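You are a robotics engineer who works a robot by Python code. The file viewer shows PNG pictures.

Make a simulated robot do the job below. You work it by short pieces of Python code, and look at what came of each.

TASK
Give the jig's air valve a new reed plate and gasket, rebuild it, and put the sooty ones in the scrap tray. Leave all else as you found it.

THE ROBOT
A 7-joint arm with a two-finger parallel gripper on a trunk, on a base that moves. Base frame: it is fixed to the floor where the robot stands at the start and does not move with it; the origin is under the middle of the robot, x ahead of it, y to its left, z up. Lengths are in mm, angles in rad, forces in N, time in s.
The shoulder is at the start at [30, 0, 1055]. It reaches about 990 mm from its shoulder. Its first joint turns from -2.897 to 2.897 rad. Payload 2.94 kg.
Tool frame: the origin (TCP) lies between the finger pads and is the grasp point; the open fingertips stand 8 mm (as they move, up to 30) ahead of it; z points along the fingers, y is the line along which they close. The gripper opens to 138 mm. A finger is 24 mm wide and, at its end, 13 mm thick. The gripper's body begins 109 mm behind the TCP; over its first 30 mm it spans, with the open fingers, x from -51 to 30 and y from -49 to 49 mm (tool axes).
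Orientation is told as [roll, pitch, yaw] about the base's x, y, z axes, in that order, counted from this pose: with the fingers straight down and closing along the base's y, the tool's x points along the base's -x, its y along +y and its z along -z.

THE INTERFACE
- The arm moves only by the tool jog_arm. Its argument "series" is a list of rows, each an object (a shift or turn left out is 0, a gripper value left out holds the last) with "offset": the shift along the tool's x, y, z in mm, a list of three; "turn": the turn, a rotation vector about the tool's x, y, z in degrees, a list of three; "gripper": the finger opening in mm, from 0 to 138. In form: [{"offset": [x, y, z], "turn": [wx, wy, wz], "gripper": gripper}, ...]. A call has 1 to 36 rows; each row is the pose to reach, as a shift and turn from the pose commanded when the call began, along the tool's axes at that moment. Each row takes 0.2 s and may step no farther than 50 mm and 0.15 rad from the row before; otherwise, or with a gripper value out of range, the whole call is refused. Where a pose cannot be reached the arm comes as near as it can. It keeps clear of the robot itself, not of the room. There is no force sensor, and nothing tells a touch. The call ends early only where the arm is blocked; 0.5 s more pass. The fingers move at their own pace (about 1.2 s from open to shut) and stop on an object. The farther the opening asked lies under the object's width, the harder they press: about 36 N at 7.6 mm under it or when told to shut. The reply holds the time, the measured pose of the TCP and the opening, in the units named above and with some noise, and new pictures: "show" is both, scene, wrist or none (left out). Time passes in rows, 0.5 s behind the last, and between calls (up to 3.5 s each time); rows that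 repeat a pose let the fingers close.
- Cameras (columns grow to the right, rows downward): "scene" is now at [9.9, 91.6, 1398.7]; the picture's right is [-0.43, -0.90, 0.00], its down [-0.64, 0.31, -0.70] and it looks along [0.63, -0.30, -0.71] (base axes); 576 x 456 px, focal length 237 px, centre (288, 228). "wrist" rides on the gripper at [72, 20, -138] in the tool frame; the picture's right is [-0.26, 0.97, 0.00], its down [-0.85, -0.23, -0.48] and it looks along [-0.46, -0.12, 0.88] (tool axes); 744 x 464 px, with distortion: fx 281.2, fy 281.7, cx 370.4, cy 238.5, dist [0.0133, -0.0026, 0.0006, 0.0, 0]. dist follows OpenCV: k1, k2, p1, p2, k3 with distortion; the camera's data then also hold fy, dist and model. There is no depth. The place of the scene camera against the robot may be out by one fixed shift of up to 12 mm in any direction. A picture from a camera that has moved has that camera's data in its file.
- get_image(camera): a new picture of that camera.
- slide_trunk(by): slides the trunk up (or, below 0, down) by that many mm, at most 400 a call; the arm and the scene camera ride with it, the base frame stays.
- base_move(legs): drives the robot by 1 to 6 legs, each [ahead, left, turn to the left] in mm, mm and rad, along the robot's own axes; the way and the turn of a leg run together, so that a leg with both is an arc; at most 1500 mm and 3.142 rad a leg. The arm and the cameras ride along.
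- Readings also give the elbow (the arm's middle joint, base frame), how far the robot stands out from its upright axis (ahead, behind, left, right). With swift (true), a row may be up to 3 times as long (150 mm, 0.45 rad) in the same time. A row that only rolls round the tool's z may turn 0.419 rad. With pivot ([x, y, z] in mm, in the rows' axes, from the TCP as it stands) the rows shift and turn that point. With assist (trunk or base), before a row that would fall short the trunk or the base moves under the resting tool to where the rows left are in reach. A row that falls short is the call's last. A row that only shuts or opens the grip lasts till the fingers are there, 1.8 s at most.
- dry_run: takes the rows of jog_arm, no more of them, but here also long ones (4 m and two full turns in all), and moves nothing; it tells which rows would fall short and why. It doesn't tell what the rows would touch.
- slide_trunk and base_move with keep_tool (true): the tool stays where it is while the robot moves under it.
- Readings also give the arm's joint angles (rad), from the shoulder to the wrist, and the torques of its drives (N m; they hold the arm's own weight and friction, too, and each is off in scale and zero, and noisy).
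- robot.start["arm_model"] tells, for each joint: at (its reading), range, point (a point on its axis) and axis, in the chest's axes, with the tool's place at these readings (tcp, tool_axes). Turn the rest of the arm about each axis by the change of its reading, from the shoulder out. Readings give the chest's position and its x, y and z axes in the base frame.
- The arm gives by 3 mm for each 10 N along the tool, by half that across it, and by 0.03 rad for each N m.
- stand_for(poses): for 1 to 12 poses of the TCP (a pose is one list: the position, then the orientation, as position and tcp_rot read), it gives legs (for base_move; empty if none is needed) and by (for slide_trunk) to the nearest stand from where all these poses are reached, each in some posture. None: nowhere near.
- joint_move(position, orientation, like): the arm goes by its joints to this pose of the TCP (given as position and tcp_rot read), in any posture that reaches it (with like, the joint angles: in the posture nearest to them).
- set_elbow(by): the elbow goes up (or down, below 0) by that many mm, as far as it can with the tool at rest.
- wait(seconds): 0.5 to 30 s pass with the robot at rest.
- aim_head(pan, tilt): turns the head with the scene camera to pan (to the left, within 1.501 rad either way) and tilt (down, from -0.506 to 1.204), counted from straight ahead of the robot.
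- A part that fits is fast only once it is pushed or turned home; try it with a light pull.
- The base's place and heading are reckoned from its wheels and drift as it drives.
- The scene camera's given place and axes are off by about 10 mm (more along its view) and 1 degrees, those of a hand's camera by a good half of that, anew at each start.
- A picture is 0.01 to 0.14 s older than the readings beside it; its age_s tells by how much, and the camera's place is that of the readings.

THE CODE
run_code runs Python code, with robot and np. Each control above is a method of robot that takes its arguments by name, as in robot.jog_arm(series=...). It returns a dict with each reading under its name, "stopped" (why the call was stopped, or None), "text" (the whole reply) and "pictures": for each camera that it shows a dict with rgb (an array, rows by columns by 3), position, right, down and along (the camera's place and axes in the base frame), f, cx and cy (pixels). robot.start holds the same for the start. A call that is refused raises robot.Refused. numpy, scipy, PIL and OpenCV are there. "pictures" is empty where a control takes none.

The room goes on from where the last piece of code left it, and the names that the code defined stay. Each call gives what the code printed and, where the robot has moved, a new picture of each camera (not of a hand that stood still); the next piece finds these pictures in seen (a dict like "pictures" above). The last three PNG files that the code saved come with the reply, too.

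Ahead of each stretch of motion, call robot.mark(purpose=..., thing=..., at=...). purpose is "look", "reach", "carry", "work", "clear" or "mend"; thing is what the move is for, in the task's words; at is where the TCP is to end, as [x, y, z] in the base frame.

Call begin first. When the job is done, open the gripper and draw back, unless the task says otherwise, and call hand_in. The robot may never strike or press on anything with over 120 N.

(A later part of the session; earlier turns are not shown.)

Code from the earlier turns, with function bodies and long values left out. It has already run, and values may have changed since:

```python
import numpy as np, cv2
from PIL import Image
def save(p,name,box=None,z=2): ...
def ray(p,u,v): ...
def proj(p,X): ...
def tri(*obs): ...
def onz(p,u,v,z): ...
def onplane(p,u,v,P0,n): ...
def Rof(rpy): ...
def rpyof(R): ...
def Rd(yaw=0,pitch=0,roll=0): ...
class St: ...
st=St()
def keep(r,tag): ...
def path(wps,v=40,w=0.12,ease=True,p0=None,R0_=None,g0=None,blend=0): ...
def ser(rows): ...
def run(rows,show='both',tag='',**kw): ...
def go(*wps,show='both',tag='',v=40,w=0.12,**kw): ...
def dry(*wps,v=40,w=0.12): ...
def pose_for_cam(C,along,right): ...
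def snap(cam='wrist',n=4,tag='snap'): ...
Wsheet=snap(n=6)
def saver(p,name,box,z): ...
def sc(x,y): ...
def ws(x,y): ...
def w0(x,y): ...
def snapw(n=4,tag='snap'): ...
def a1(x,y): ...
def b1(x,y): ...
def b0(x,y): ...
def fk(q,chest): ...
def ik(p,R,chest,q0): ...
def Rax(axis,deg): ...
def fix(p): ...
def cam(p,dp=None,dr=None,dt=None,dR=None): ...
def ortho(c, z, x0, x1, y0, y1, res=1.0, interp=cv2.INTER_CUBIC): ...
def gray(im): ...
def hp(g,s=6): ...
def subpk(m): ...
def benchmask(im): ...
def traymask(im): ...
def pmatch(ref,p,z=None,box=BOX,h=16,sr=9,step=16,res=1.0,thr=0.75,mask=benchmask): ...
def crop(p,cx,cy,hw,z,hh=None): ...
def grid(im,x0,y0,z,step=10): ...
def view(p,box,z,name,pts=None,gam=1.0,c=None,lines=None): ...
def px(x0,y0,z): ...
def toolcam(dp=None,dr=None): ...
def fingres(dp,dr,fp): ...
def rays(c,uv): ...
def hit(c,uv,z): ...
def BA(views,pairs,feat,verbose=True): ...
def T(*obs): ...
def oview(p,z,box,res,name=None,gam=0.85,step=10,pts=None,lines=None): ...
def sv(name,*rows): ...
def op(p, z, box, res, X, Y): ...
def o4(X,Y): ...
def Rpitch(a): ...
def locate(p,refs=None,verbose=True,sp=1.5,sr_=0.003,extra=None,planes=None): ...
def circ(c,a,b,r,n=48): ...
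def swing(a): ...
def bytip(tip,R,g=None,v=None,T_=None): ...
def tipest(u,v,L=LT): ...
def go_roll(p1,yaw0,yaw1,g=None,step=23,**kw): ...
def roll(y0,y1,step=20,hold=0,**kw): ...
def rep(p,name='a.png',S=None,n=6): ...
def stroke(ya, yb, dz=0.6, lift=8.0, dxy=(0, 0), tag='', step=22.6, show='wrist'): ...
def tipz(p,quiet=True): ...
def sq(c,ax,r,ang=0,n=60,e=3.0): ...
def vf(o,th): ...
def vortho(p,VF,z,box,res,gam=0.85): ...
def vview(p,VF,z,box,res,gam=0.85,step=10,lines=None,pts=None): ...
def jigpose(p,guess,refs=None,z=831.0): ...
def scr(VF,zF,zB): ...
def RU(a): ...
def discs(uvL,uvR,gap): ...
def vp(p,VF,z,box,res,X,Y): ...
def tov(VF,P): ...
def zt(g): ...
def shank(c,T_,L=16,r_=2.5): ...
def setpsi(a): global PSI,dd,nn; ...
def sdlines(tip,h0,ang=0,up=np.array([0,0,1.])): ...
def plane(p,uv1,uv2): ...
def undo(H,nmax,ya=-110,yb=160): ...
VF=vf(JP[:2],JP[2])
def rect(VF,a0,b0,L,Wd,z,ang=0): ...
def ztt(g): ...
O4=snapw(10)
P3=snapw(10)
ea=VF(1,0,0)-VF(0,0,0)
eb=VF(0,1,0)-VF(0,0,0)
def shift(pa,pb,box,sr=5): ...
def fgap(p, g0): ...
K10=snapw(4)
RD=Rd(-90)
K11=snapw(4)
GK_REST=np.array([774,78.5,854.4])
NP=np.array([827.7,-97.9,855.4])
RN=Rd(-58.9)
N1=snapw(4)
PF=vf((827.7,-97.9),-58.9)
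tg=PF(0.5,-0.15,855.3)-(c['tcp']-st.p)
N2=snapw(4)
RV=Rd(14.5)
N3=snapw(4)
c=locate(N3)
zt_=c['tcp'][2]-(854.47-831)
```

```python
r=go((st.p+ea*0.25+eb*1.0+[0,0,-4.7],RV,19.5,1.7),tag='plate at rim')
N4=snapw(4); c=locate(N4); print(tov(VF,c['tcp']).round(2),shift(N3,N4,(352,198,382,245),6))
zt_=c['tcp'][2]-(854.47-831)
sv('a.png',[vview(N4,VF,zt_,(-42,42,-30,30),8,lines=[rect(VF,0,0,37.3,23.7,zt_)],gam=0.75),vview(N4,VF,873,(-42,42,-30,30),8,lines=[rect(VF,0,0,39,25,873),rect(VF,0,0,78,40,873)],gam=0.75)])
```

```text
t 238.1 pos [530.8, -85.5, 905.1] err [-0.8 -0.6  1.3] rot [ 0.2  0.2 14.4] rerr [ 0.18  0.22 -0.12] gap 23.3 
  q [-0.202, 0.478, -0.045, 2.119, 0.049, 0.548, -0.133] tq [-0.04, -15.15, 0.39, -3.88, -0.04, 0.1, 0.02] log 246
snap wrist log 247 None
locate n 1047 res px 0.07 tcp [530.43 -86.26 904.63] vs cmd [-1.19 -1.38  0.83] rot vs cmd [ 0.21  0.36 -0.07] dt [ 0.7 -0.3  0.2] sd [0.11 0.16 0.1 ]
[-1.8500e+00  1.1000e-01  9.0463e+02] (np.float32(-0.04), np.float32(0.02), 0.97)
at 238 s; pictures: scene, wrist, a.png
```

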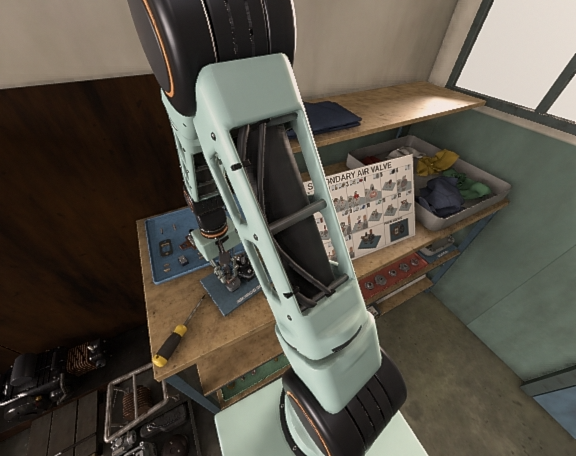

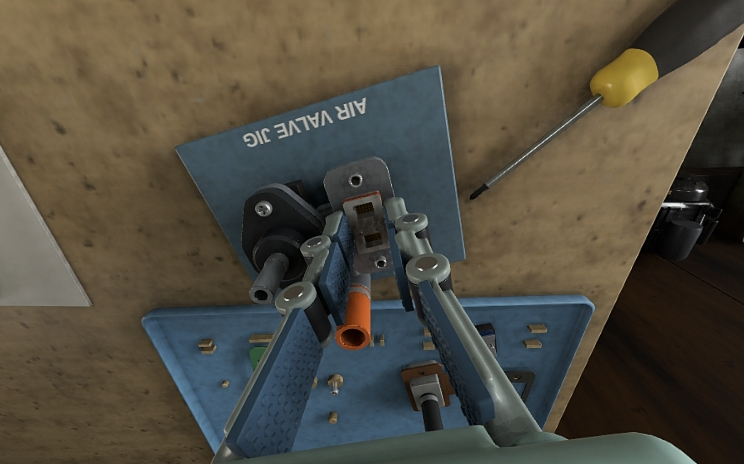

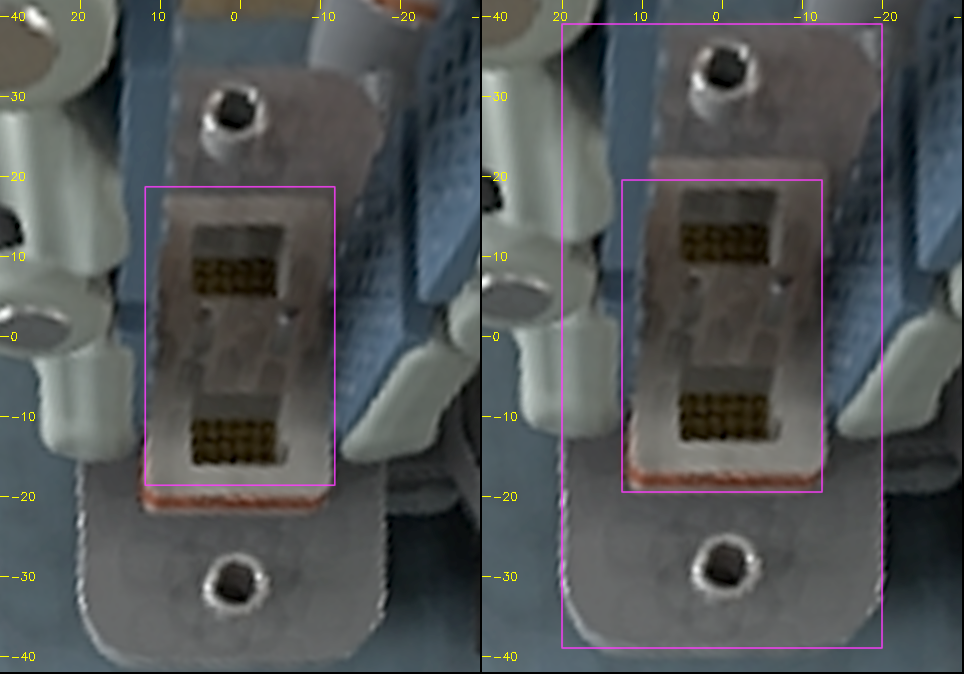

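```python
robot.mark(purpose='work',thing='new reed plate: press it into the pocket',at=VF(-0.7,0.1,902.5).tolist())
p1=st.p+ea*1.1
r=go((p1,RV,19.5,0.6),(p1+[0,0,-4.0],RV,19.5,0.9),tag='plate pressed')
N5=snapw(4); c=locate(N5); print(tov(VF,c['tcp']).round(2),shift(N4,N5,(352,198,382,245),6))
zt_=879.1
sv('a.png',[vview(N5,VF,zt_,(-42,42,-30,30),8,lines=[rect(VF,0,0,37.3,23.7,zt_)],gam=0.75),vview(O4,VF,zt_,(-42,42,-30,30),8,lines=[rect(VF,0,0,37.3,23.7,zt_)],gam=0.75)])
```

```text
t 239.6 pos [531.9, -86.1, 902.5] err [-0.8 -1.5  2.7] rot [-0.2 -0.2 14.3] rerr [-0.12 -0.21 -0.18] gap 23.3 
  q [-0.211, 0.483, -0.051, 2.121, 0.044, 0.534, -0.124] tq [0.36, -12.79, 0.93, -2.39, 0.09, 0.29, 0.0] log 249
snap wrist log 250 None
locate n 1084 res px 0.07 tcp [531.99 -85.9  902.58] vs cmd [-0.7  -1.3   2.78] rot vs cmd [-0.07 -0.14 -0.14] dt [ 0.3  0.2 -0.4] sd [0.11 0.16 0.1 ]
[-2.5000e-01  7.0000e-02  9.0258e+02] (np.float32(-0.04), np.float32(-0.03), 0.99)
at 240 s; pictures: scene, wrist, a.png
```

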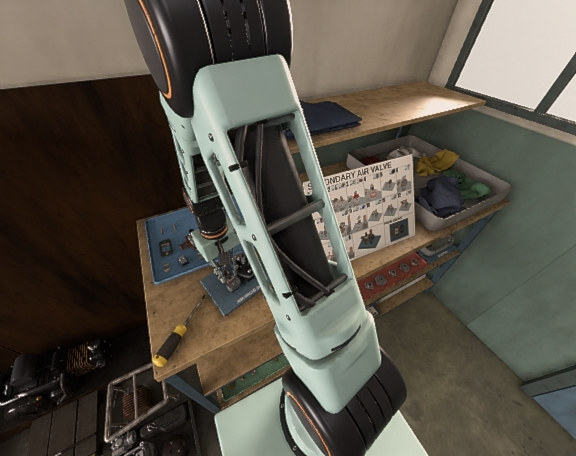

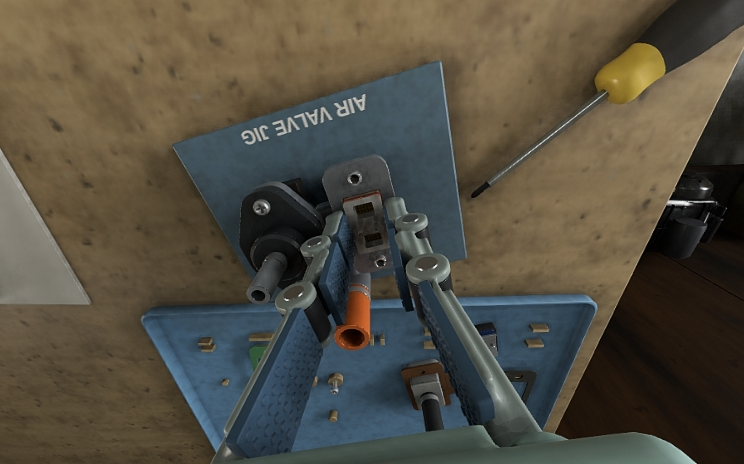

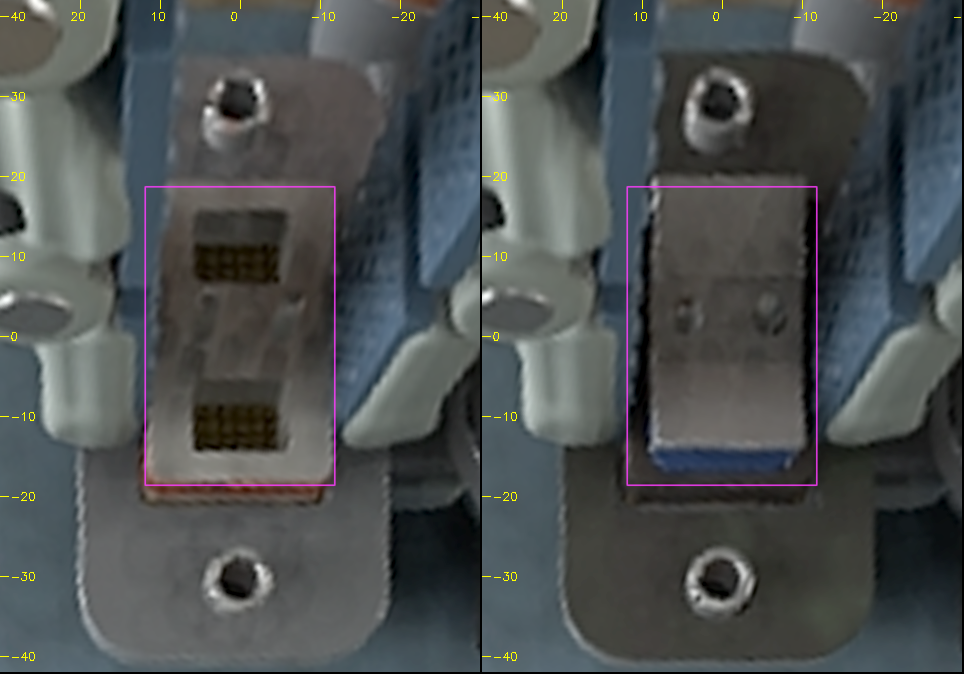

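```python
robot.mark(purpose='clear',thing='new reed plate',at=VF(-0.3,0.1,902.5).tolist())
r=go((st.p,RV,30),tag='plate released')
N6=snapw(4); c=locate(N6); print(tov(VF,c['tcp']).round(2),fgap(N6,29),'ztt',c['tcp'][2]-ztt(30))
zt_=879.1
sv('a.png',[vview(p,VF,zt_,(-42,42,-30,30),8,lines=[rect(VF,0,0,37.3,23.7,zt_)],gam=0.75) for p in (N5,N6)])
Image.fromarray(Wsheet['rgb']).resize((1488,928),Image.BICUBIC).save('b.png')
```

```text
t 240.6 pos [531.9, -86.1, 902.5] err [-0.8 -1.5  2.7] rot [-0.2 -0.2 14.3] rerr [-0.12 -0.21 -0.18] gap 29.3 
  q [-0.209, 0.483, -0.051, 2.121, 0.044, 0.536, -0.124] tq [0.17, -12.89, 0.59, -2.77, 0.01, -0.18, 0.0] log 252
snap wrist log 253 None
locate n 1102 res px 0.07 tcp [532.04 -85.97 902.59] vs cmd [-0.65 -1.38  2.79] rot vs cmd [-0.03 -0.1  -0.16] dt [ 0.3  0.3 -0.4] sd [0.11 0.16 0.1 ]
[-2.3000e-01 -2.0000e-02  9.0259e+02] [26.09 25.78] ztt 872.7559107247008
at 241 s; pictures: scene, wrist, a.png, b.png
```

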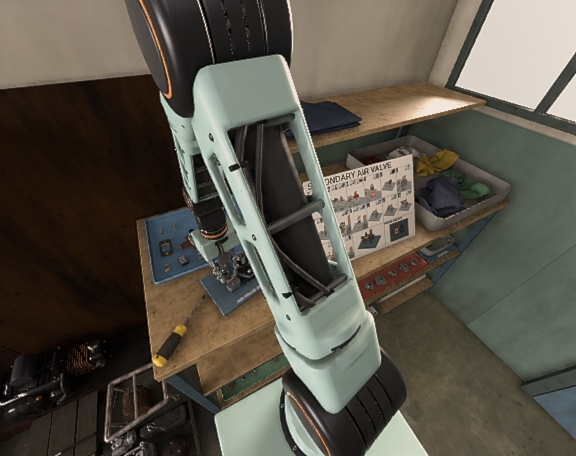

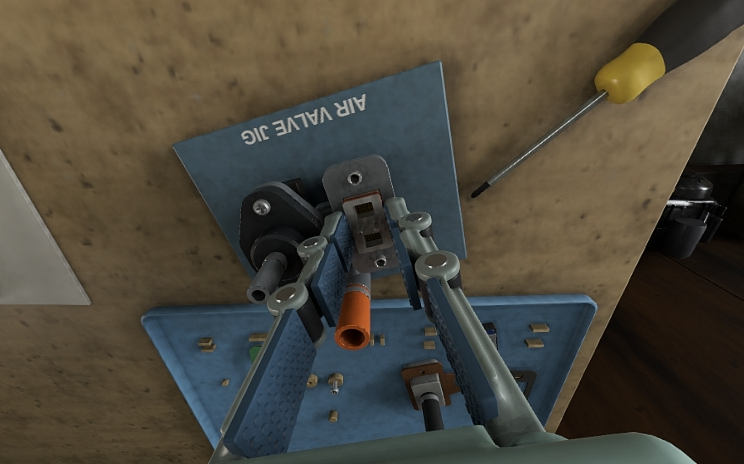

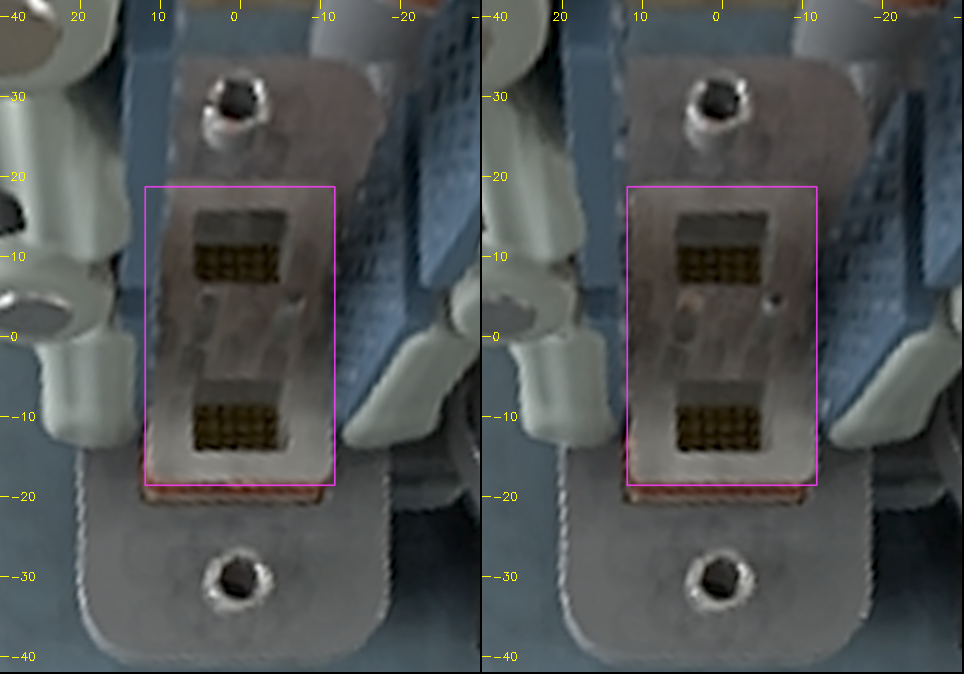

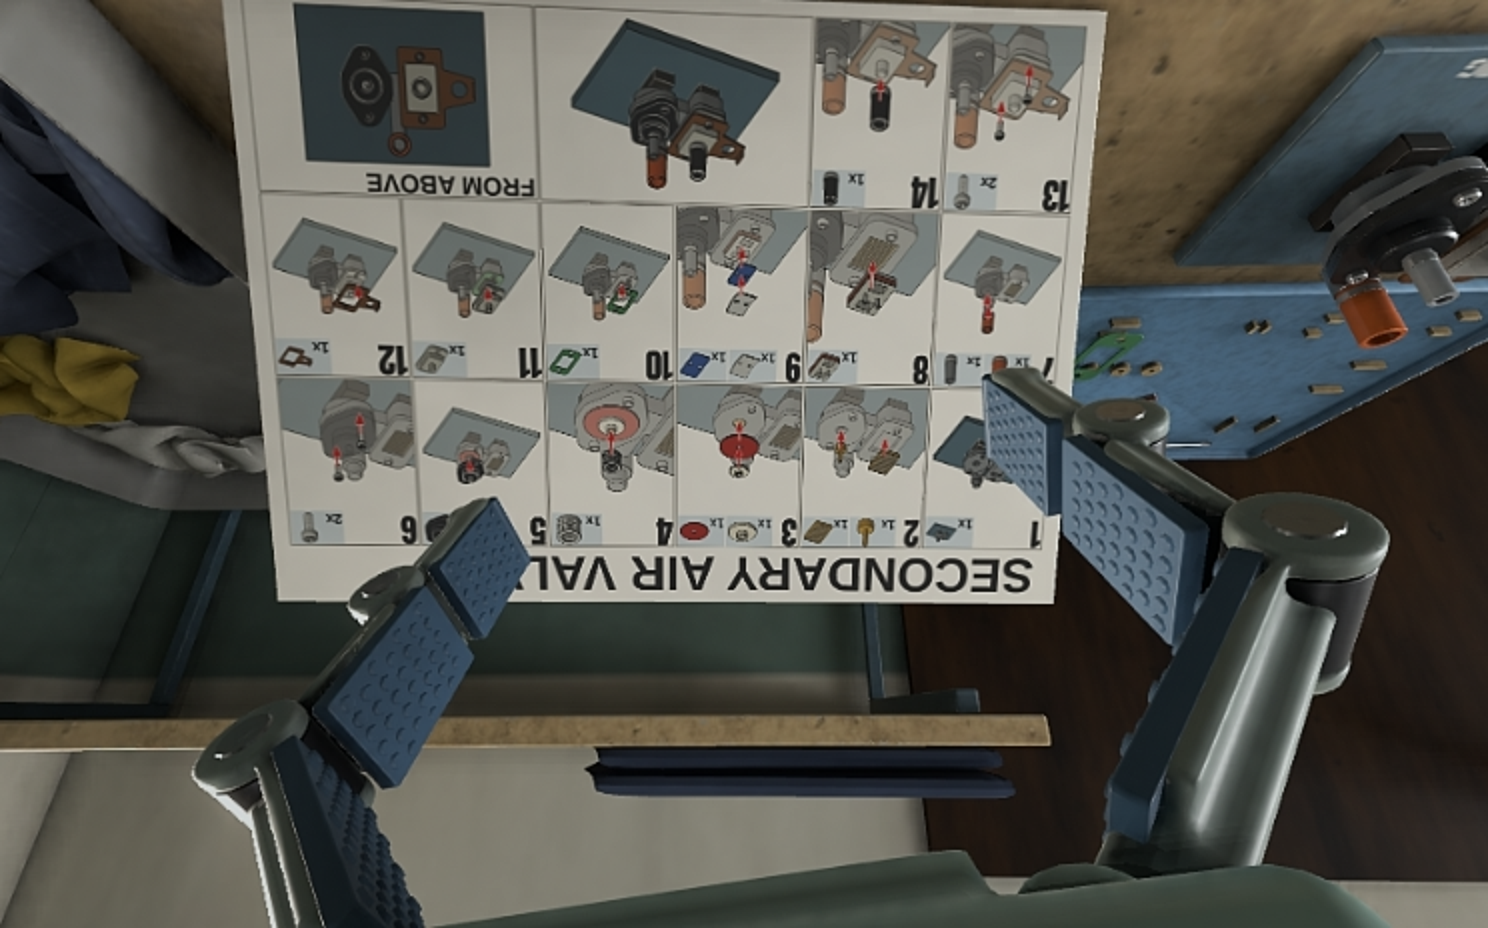

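```python
im=Image.fromarray(Wsheet['rgb']).crop((335,100,470,195)).rotate(180).resize((1215,855),Image.LANCZOS); im.save('a.png')
OF=vf((690.5+0.5*0.97,32.8+0.5*0.25),14.5)
ims=[]
for n in ['P3','K11','K12','N1','K0','N6','G1']:
    p=globals()[n]
    if 'dt' not in p: locate(p,verbose=False)
    c=cam(p); u,v=proj(c,OF(0,0,832))[0]; print(n,round(u),round(v),np.linalg.norm(c['position']-OF(0,0,832)).round(0))
    if 30<u<714 and 30<v<434: ims.append(view(p,(int(u)-30,int(v)-30,int(u)+30,int(v)+30),8,None,gam=0.7))
sv('b.png',ims[:2],ims[2:4] or ims[:1])
```

```text
P3 368 212 198.0
K11 280 295 232.0
K12 275 307 223.0
N1 132 -165 220.0
K0 649 -3 261.0
N6 486 342 333.0
G1 628 6 270.0
at 241 s; pictures: a.png, b.png
```

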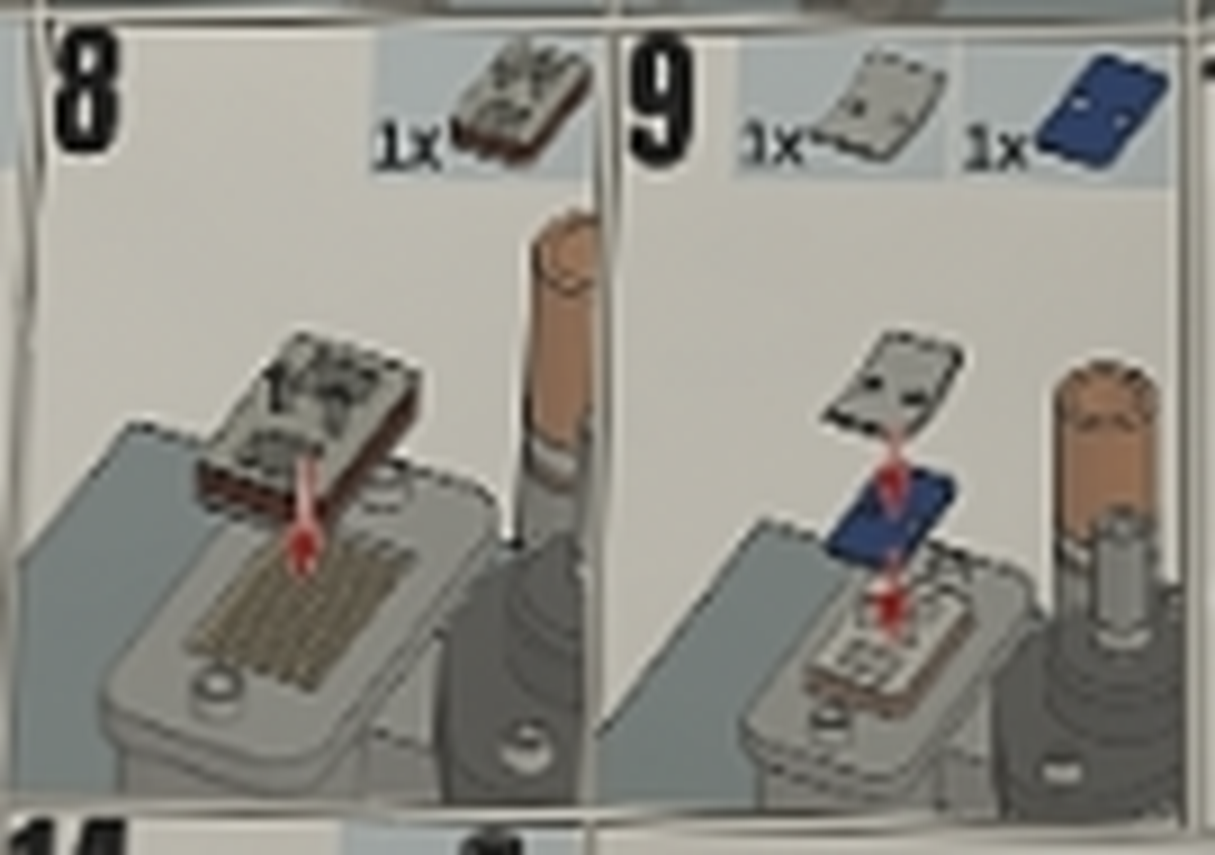

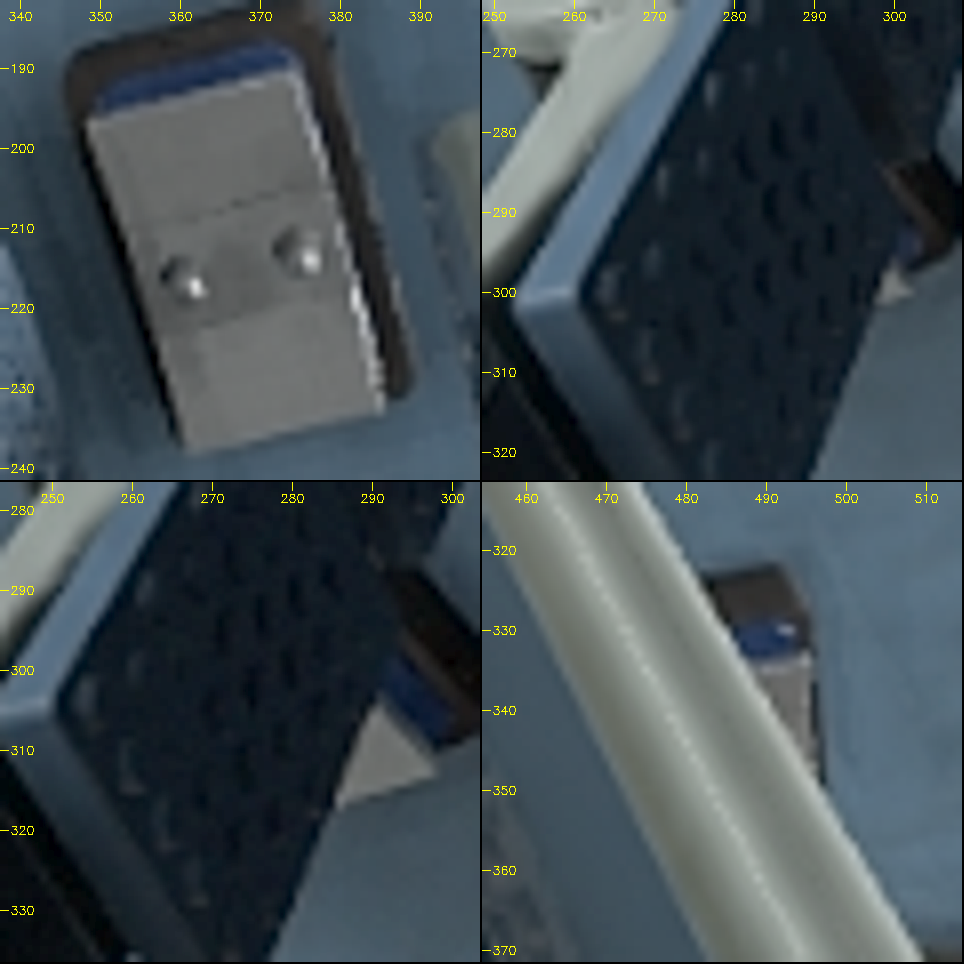

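```python
robot.mark(purpose='reach',thing='reed and stopper on the sooty plate',at=OF(0,0,860.5).tolist())
r=go((st.p+[0,0,14],RV,30,7),(st.p+[14,14,38],RV,30,20),((620,-18,935),RV,21.6,32),((680,25,900),RV,21.6,28),(OF(0,0,878),RV,21.6,14),(OF(0,0,868.5),RV,21.6,5),tag='over stopper')
Q1=snapw(6); c=locate(Q1); print(tov(OF,c['tcp']).round(2),fgap(Q1,21.6))
sv('a.png',[vview(Q1,OF,831,(-28,28,-22,22),12,lines=[rect(OF,0,0,37.3,23.7,831)],gam=0.6),vview(P3,OF,831,(-28,28,-22,22),12,lines=[rect(OF,0,0,37.3,23.7,831)],gam=0.6)])
```

```text
t 243.8 pos [690.6, 31.5, 869.1] err [-0.4 -1.4  0.6] rot [ 0.2  0.1 14.4] rerr [ 0.21  0.11 -0.12] gap 21.2 
  q [-0.337, 0.913, -0.031, 1.388, 0.038, 0.845, 0.04] tq [0.28, -22.53, 0.57, -5.17, 0.02, 0.02, 0.04] log 255
snap wrist log 256 None
locate n 339 res px 0.12 tcp [690.37  31.63 867.8 ] vs cmd [-0.62 -1.3  -0.7 ] rot vs cmd [ 0.14  0.3  -0.1 ] dt [-0.8  1.1 -1.2] sd [0.1  0.11 0.17]
[ -0.92  -1.1  867.8 ] [21.14 20.53]
at 244 s; pictures: scene, wrist, a.png
```

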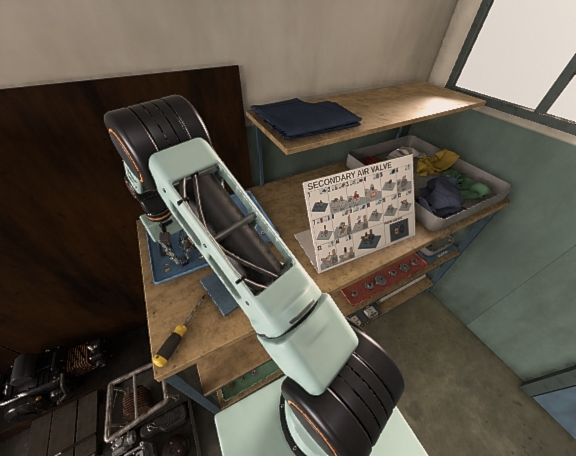

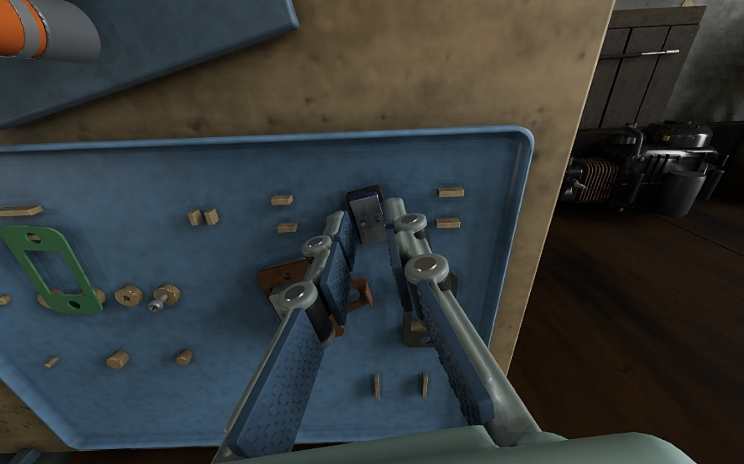

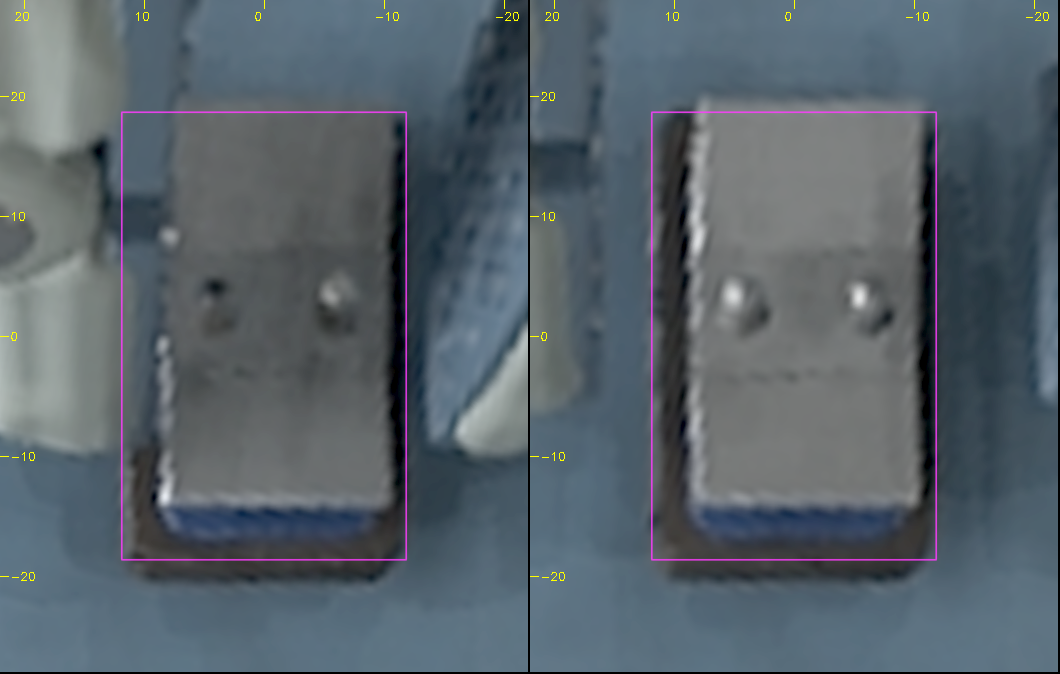

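```python
p1=st.p+ea*1.0+eb*0.7
r=go((p1+[0,0,-1.5],RV,21.6,1.0),(np.r_[p1[:2],859.9],RV,21.6,1.8),tag='on ledge')
Q2=snapw(6); c=locate(Q2); print(tov(OF,c['tcp']).round(2),fgap(Q2,21.6),'tip',c['tcp'][2]-ztt(21.2))
sv('a.png',[vview(p,OF,831,(-28,28,-22,22),12,lines=[rect(OF,0,0,37.3,23.7,831)],gam=0.6) for p in (Q1,Q2)])
```

```text
t 245.4 pos [690.9, 32.9, 861.9] err [-0.9 -1.   2. ] rot [ 0.2  0.1 14.4] rerr [ 0.21  0.11 -0.12] gap 21.2 
  q [-0.339, 0.927, -0.03, 1.384, 0.038, 0.834, 0.042] tq [0.34, -21.58, 0.54, -5.47, 0.02, 0.02, 0.0] log 258
snap wrist log 259 None
locate n 330 res px 0.13 tcp [689.96  33.16 860.85] vs cmd [-1.82 -0.69  0.95] rot vs cmd [ 0.11  0.31 -0.12] dt [ 0.3 -0.2  0.5] sd [0.1  0.11 0.17]
[-9.3000e-01  4.9000e-01  8.6085e+02] [21.15 20.53] tip 831.4612049136024
at 245 s; pictures: scene, wrist, a.png
```

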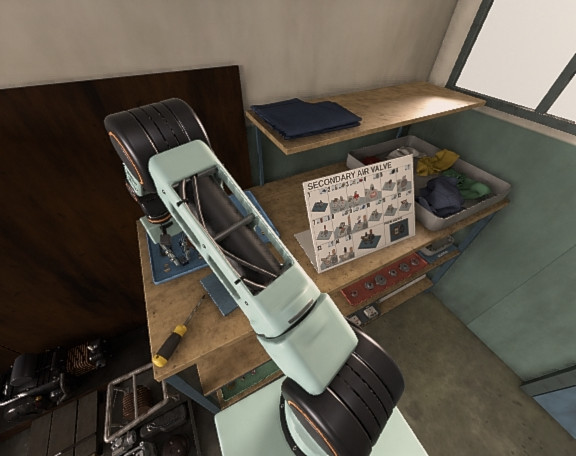

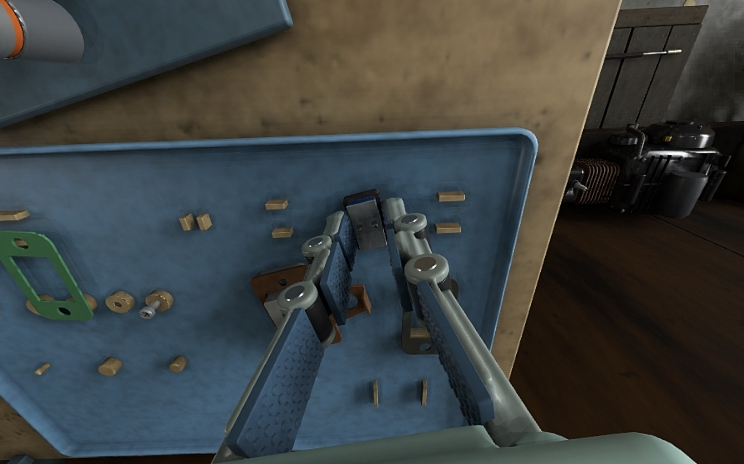

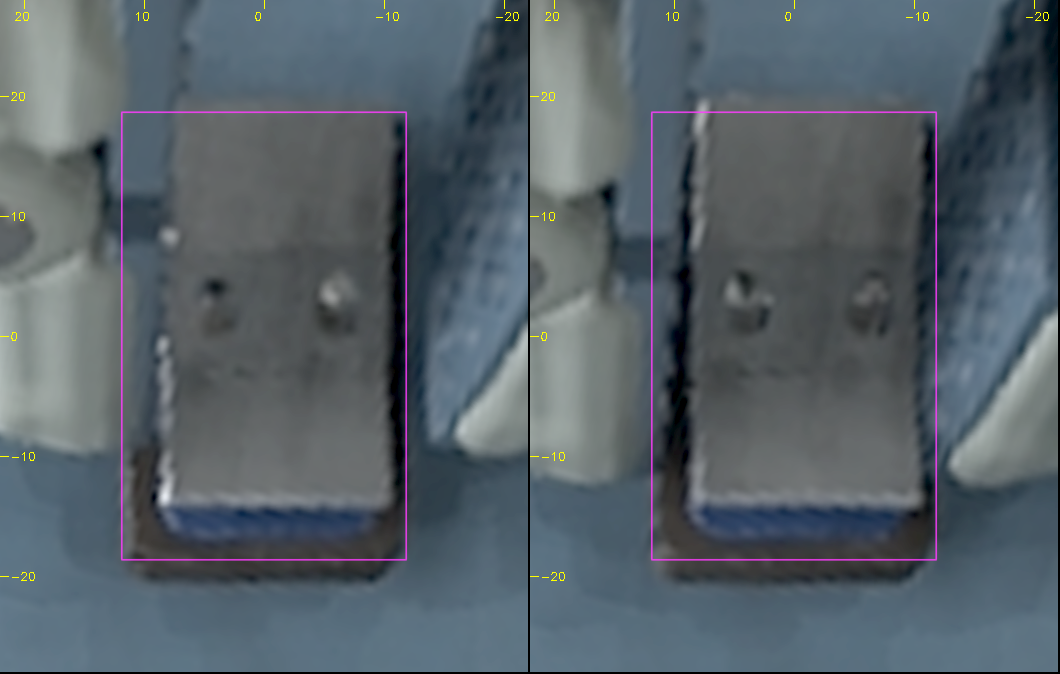

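```python
p1=st.p-eb*0.6+ea*0.3+[0,0,-1.3]
r=go((p1,RV,21.6,0.7),tag='on ledge2',show='wrist')
Q3=snapw(4); c=locate(Q3); print(tov(OF,c['tcp']).round(2),'tip',c['tcp'][2]-ztt(21.2))
r=go((p1,RV,13.5),tag='stopper pinched')
Q4=snapw(6); c=locate(Q4); print(tov(OF,c['tcp']).round(2),fgap(Q4,19),'tip',c['tcp'][2]-ztt(19))
sv('a.png',[vview(p,OF,831,(-28,28,-22,22),12,lines=[rect(OF,0,0,37.3,23.7,831)],gam=0.6) for p in (Q3,Q4)])
```

```text
t 246.2 pos [690.8, 34.0, 860.6] err [-1.4  0.7  2. ] rot [ 0.2  0.1 14.4] rerr [ 0.21  0.11 -0.12] gap 21.2 
  q [-0.34, 0.93, -0.031, 1.377, 0.037, 0.836, 0.044] tq [0.78, -20.66, 0.51, -5.16, 0.0, -0.11, -0.05] log 260
snap wrist log 261 None
locate n 320 res px 0.13 tcp [690.55  33.75 860.31] vs cmd [-1.66  0.4   1.71] rot vs cmd [ 0.11  0.29 -0.11] dt [ 0.   0.5 -0.9] sd [0.1  0.11 0.17]
[-2.1000e-01  9.1000e-01  8.6031e+02] tip 830.9208933584205
t 246.9 pos [691.5, 32.6, 861.4] err [-0.7 -0.7  2.8] rot [ 0.1  0.1 14.4] rerr [ 0.1   0.08 -0.12] gap 18.0 
  q [-0.339, 0.93, -0.031, 1.379, 0.037, 0.834, 0.044] tq [0.31, -21.01, 0.45, -4.44, -0.06, -0.1, 0.01] log 263
snap wrist log 264 None
locate n 321 res px 0.13 tcp [690.97  33.13 860.15] vs cmd [-1.25 -0.22  1.55] rot vs cmd [ 0.05  0.29 -0.13] dt [ 0.6  0.5 -0.4] sd [0.1  0.1  0.17]
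[3.0000e-02 2.0000e-01 8.6015e+02] [17.68 17.14] tip 830.9153836085522
at 247 s; pictures: scene, wrist, a.png
```

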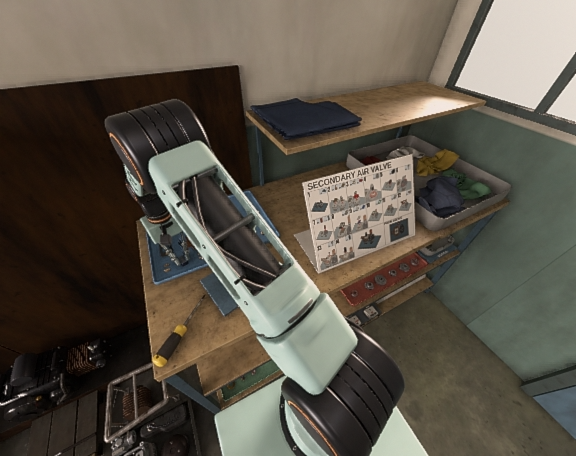

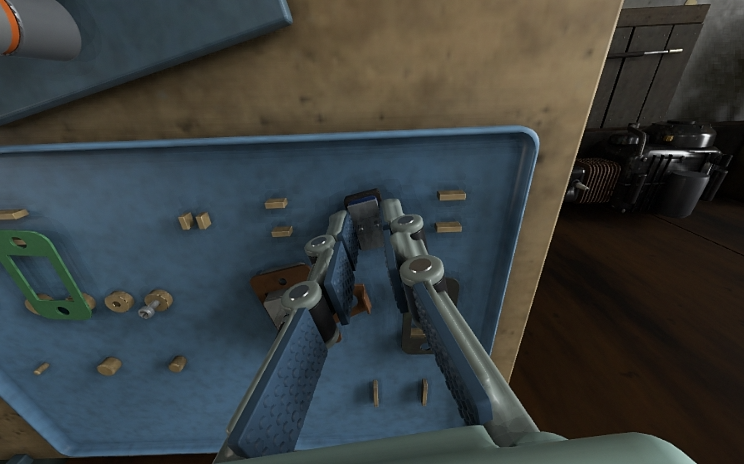

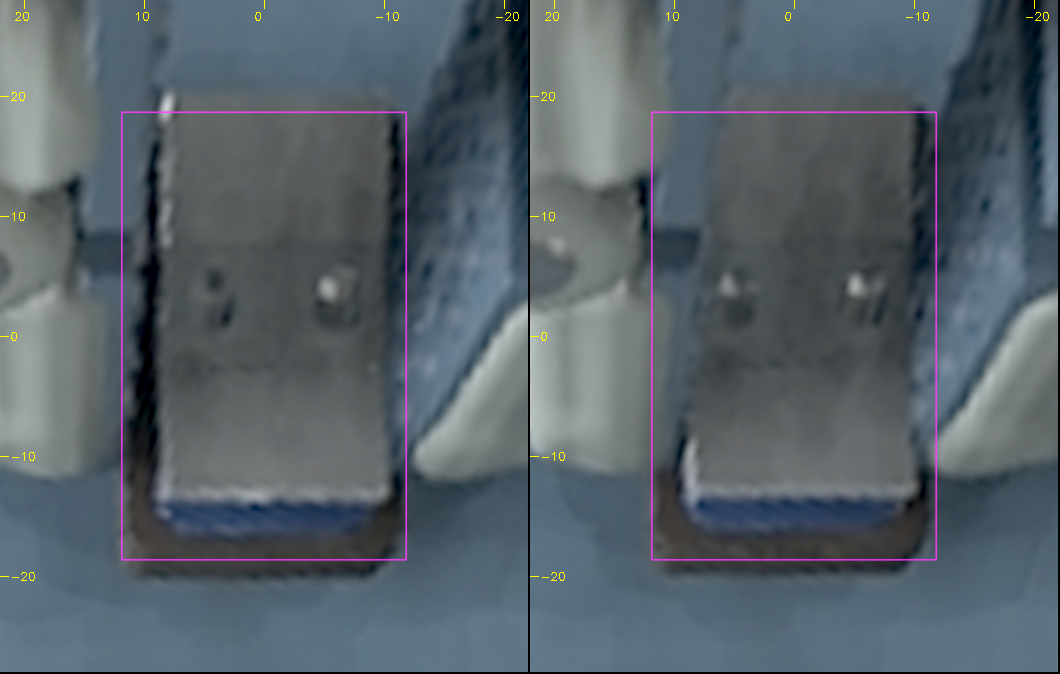

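```python
robot.mark(purpose='work',thing='reed and stopper: lift them off the pins',at=(st.p+[0,0,14]).tolist())
r=go((st.p+[0,0,11],RV,13.5,1.4),(st.p+[0,0,15],RV,13.5,2),tag='stopper lifted')
Q5=snapw(6); c=locate(Q5); print(tov(OF,c['tcp']).round(2),fgap(Q5,19),'tip',c['tcp'][2]-ztt(19))
sv('a.png',[view(p,(335,175,405,255),8,None,gam=0.6) for p in (Q4,Q5)])
```

```text
t 249.2 pos [692.4, 31.5, 874.1] err [ 0.2 -1.8  0.5] rot [ 0.1  0.1 14.4] rerr [ 0.1   0.08 -0.12] gap 18.0 
  q [-0.339, 0.906, -0.031, 1.382, 0.037, 0.857, 0.044] tq [0.24, -22.38, 0.61, -5.77, 0.0, 0.15, 0.0] log 266
snap wrist log 267 None
locate n 327 res px 0.13 tcp [690.96  32.52 873.88] vs cmd [-1.26 -0.82  0.28] rot vs cmd [ 0.06  0.27 -0.12] dt [ 0.9  0.4 -0.4] sd [0.11 0.11 0.18]
[-1.2000e-01 -3.8000e-01  8.7388e+02] [17.65 17.14] tip 844.6450052853255
at 249 s; pictures: scene, wrist, a.png
```

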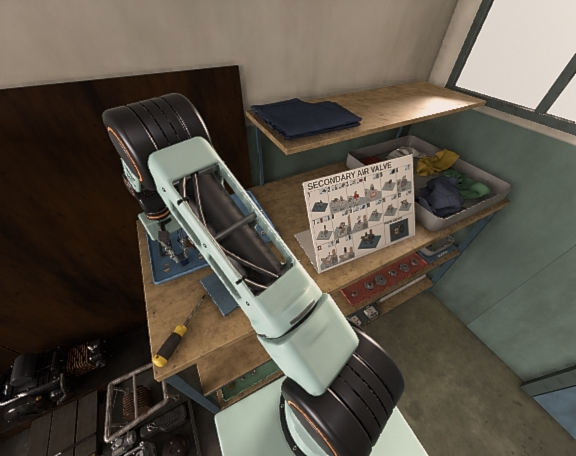

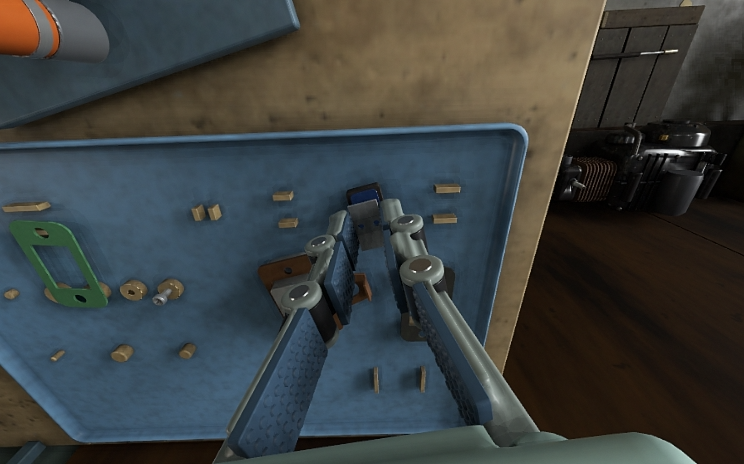

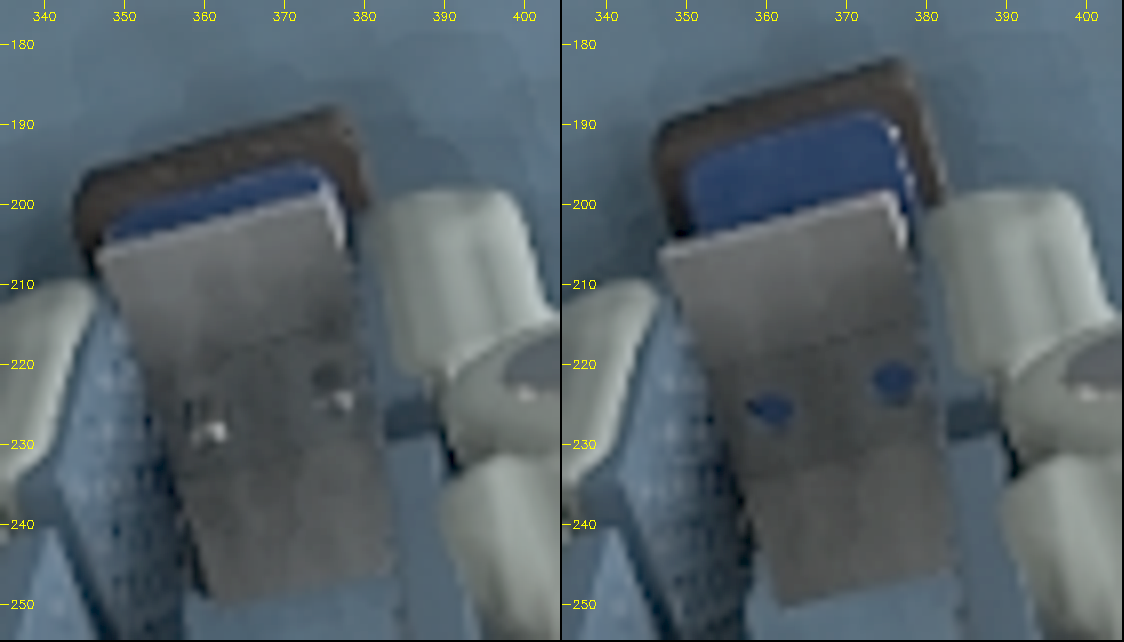

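```python
sv('a.png',[oview(p,829.4,(665,720,-95,-5),7) for p in (Q5,)]+[oview(Q5,829.4,(665,720,65,110),7)],[oview(p,829.4,(665,720,-95,-5),7) for p in (K10,)]+[oview(K11,829.4,(665,720,65,110),7)])
```

```text
at 249 s; pictures: a.png
```

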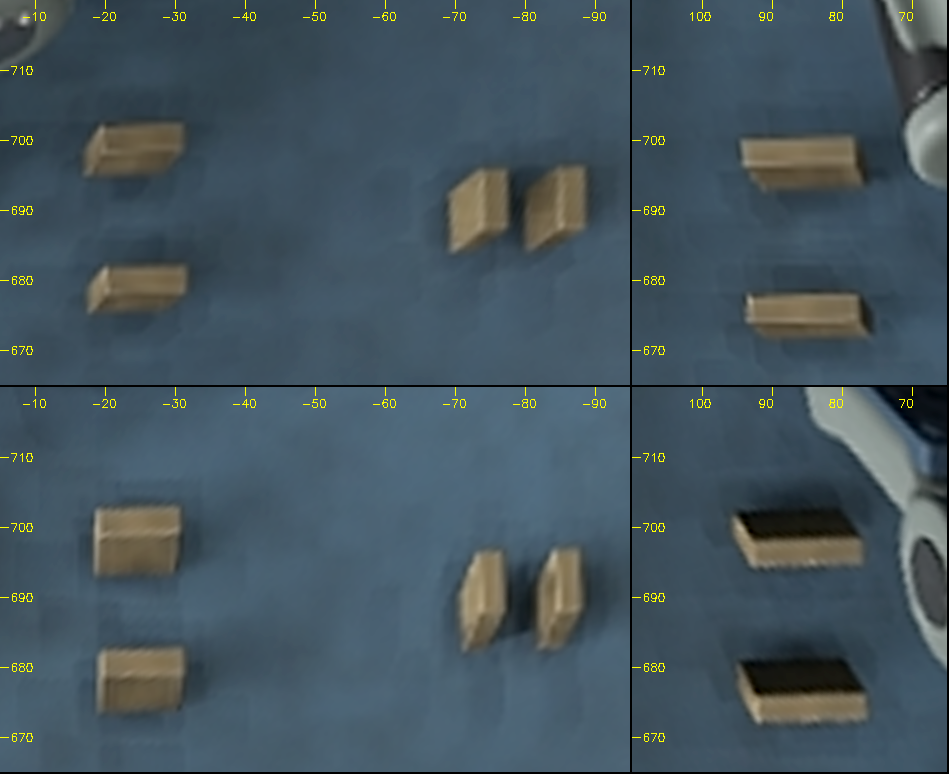

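```python
R0=Rd(0)
SB=np.array([689.4,-25.0,857.2])
off=c['tcp']-st.p
robot.mark(purpose='carry',thing='stopper: park it on a rest',at=SB.tolist())
r=go((np.array([691,10,876.]),Rd(9),13.5,14),(SB+[0.8,3,12],Rd(1),13.5,18),(SB+[1,0.3,4],R0,13.5,5),(SB+[1,0.3,-0.4],R0,13.5,2.2),tag='stopper on B')
Q6=snapw(4); c=locate(Q6)
BF=vf((690.1,-25.0),0)
sv('a.png',[vview(Q6,BF,830.4,(-28,28,-22,22),12,gam=0.7),vview(Q6,OF,831,(-28,28,-22,22),12,lines=[rect(OF,0,0,37.3,23.7,831)],gam=0.6)])
```

```text
t 251.1 pos [690.7, -25.4, 859.0] err [ 0.3 -0.7  2.2] rot [0.1 0.1 0.3] rerr [0.06 0.06 0.29] gap 18.0 
  q [-0.278, 0.895, -0.082, 1.463, 0.094, 0.789, 0.154] tq [0.45, -19.55, 0.68, -4.91, 0.04, -0.25, -0.01] log 269
snap wrist log 270 None
locate n 227 res px 0.11 tcp [689.63 -25.41 858.35] vs cmd [-0.77 -0.71  1.55] rot vs cmd [0.1  0.25 0.31] dt [-0.5  1.1 -1. ] sd [0.17 0.17 0.26]
at 251 s; pictures: scene, wrist, a.png
```

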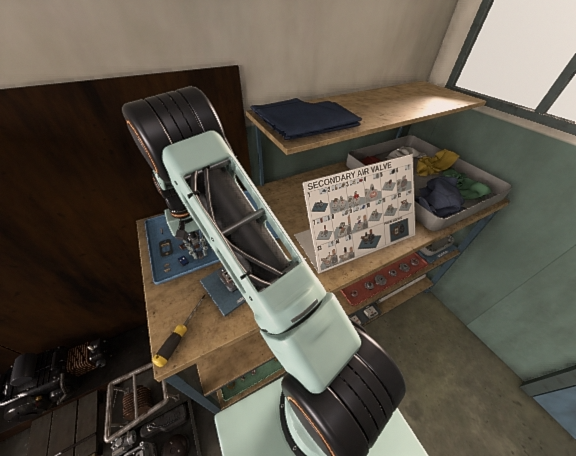

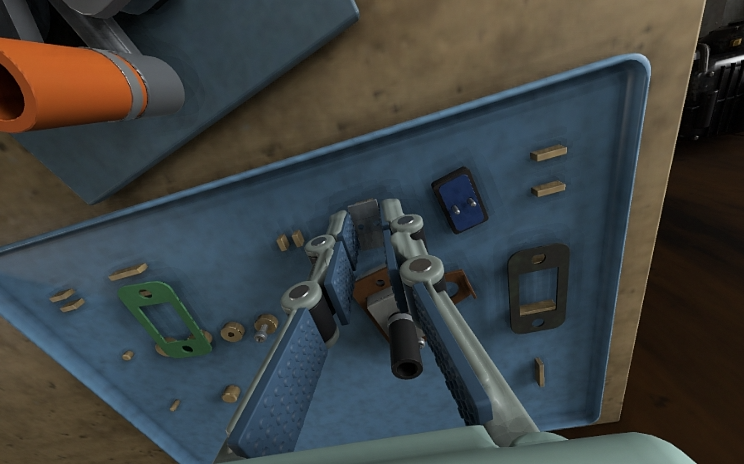

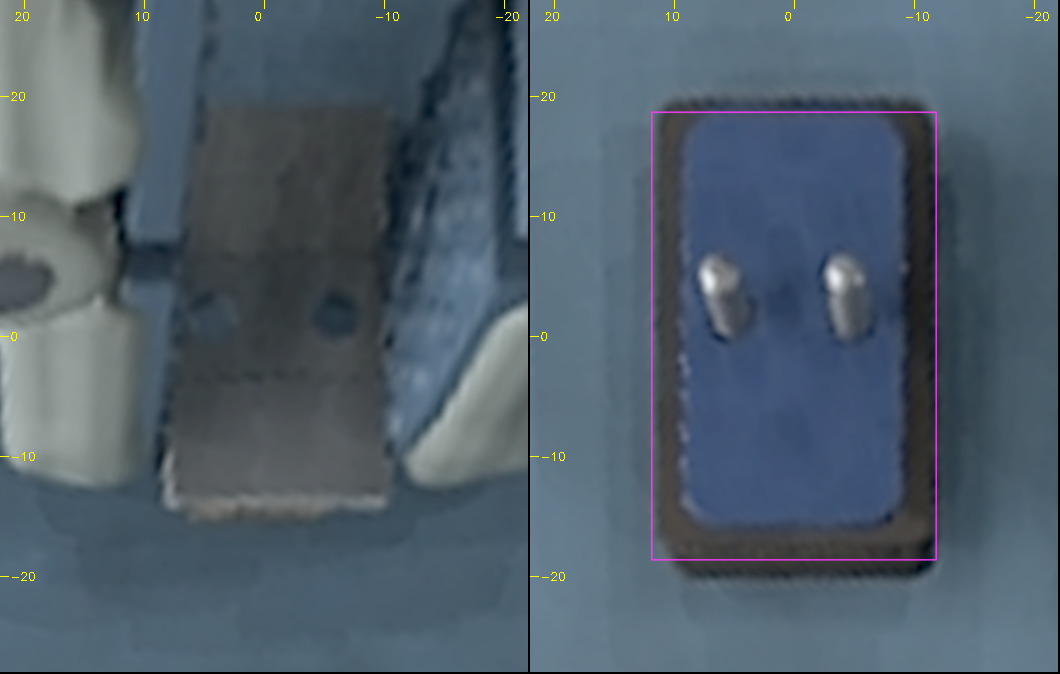

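```python
p1=st.p+[0,0,1.0]
r=go((p1,R0,13.5),(p1,R0,24.5),tag='stopper parked',show='none')
robot.mark(purpose='reach',thing='reed',at=OF(1.0,0.2,860.3).tolist())
r=go((p1+[0,0,12],R0,24.5,7),(np.array([690.5,0,877.]),Rd(6),21.2,16),(OF(2.3,-3,873),RV,21.2,16),(OF(2.3,0.4,868),RV,21.2,4),(OF(2.3,0.4,862),RV,21.2,2.5),tag='at reed')
Q7=snapw(6); c=locate(Q7); print(tov(OF,c['tcp']).round(2),fgap(Q7,21.2),'tip',c['tcp'][2]-ztt(21.2))
sv('a.png',[vview(Q7,BF,832,(-28,28,-22,22),12,gam=0.7),vview(Q7,OF,831,(-28,28,-22,22),12,lines=[rect(OF,1.0,0.1,37.3,23.5,831)],gam=0.6)])
```

```text
t 251.8 pos [690.7, -25.4, 858.9] err [ 0.3 -0.7  1.1] rot [0.1 0.1 0.3] rerr [0.06 0.06 0.29] gap 24.8 
  q [-0.278, 0.894, -0.082, 1.464, 0.094, 0.789, 0.154] tq [0.17, -21.41, 0.01, -5.31, -0.01, 0.07, 0.04] log 270
t 254.5 pos [692.4, 31.4, 863.4] err [-0.7 -2.5  1.4] rot [ 0.1 -0.1 14.3] rerr [ 0.13 -0.03 -0.23] gap 21.0 
  q [-0.335, 0.923, -0.028, 1.381, 0.031, 0.836, 0.045] tq [0.63, -21.74, 0.52, -5.67, -0.02, 0.09, -0.03] log 272
snap wrist log 273 None
locate n 329 res px 0.13 tcp [691.29  32.49 863.41] vs cmd [-1.82 -1.4   1.41] rot vs cmd [ 0.07  0.16 -0.19] dt [-0.1  0.1  0.3] sd [0.1  0.11 0.17]
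[ 1.9000e-01 -5.0000e-01  8.6341e+02] [20.42 20.17] tip 834.0209496231872
at 254 s; pictures: scene, wrist, a.png
```

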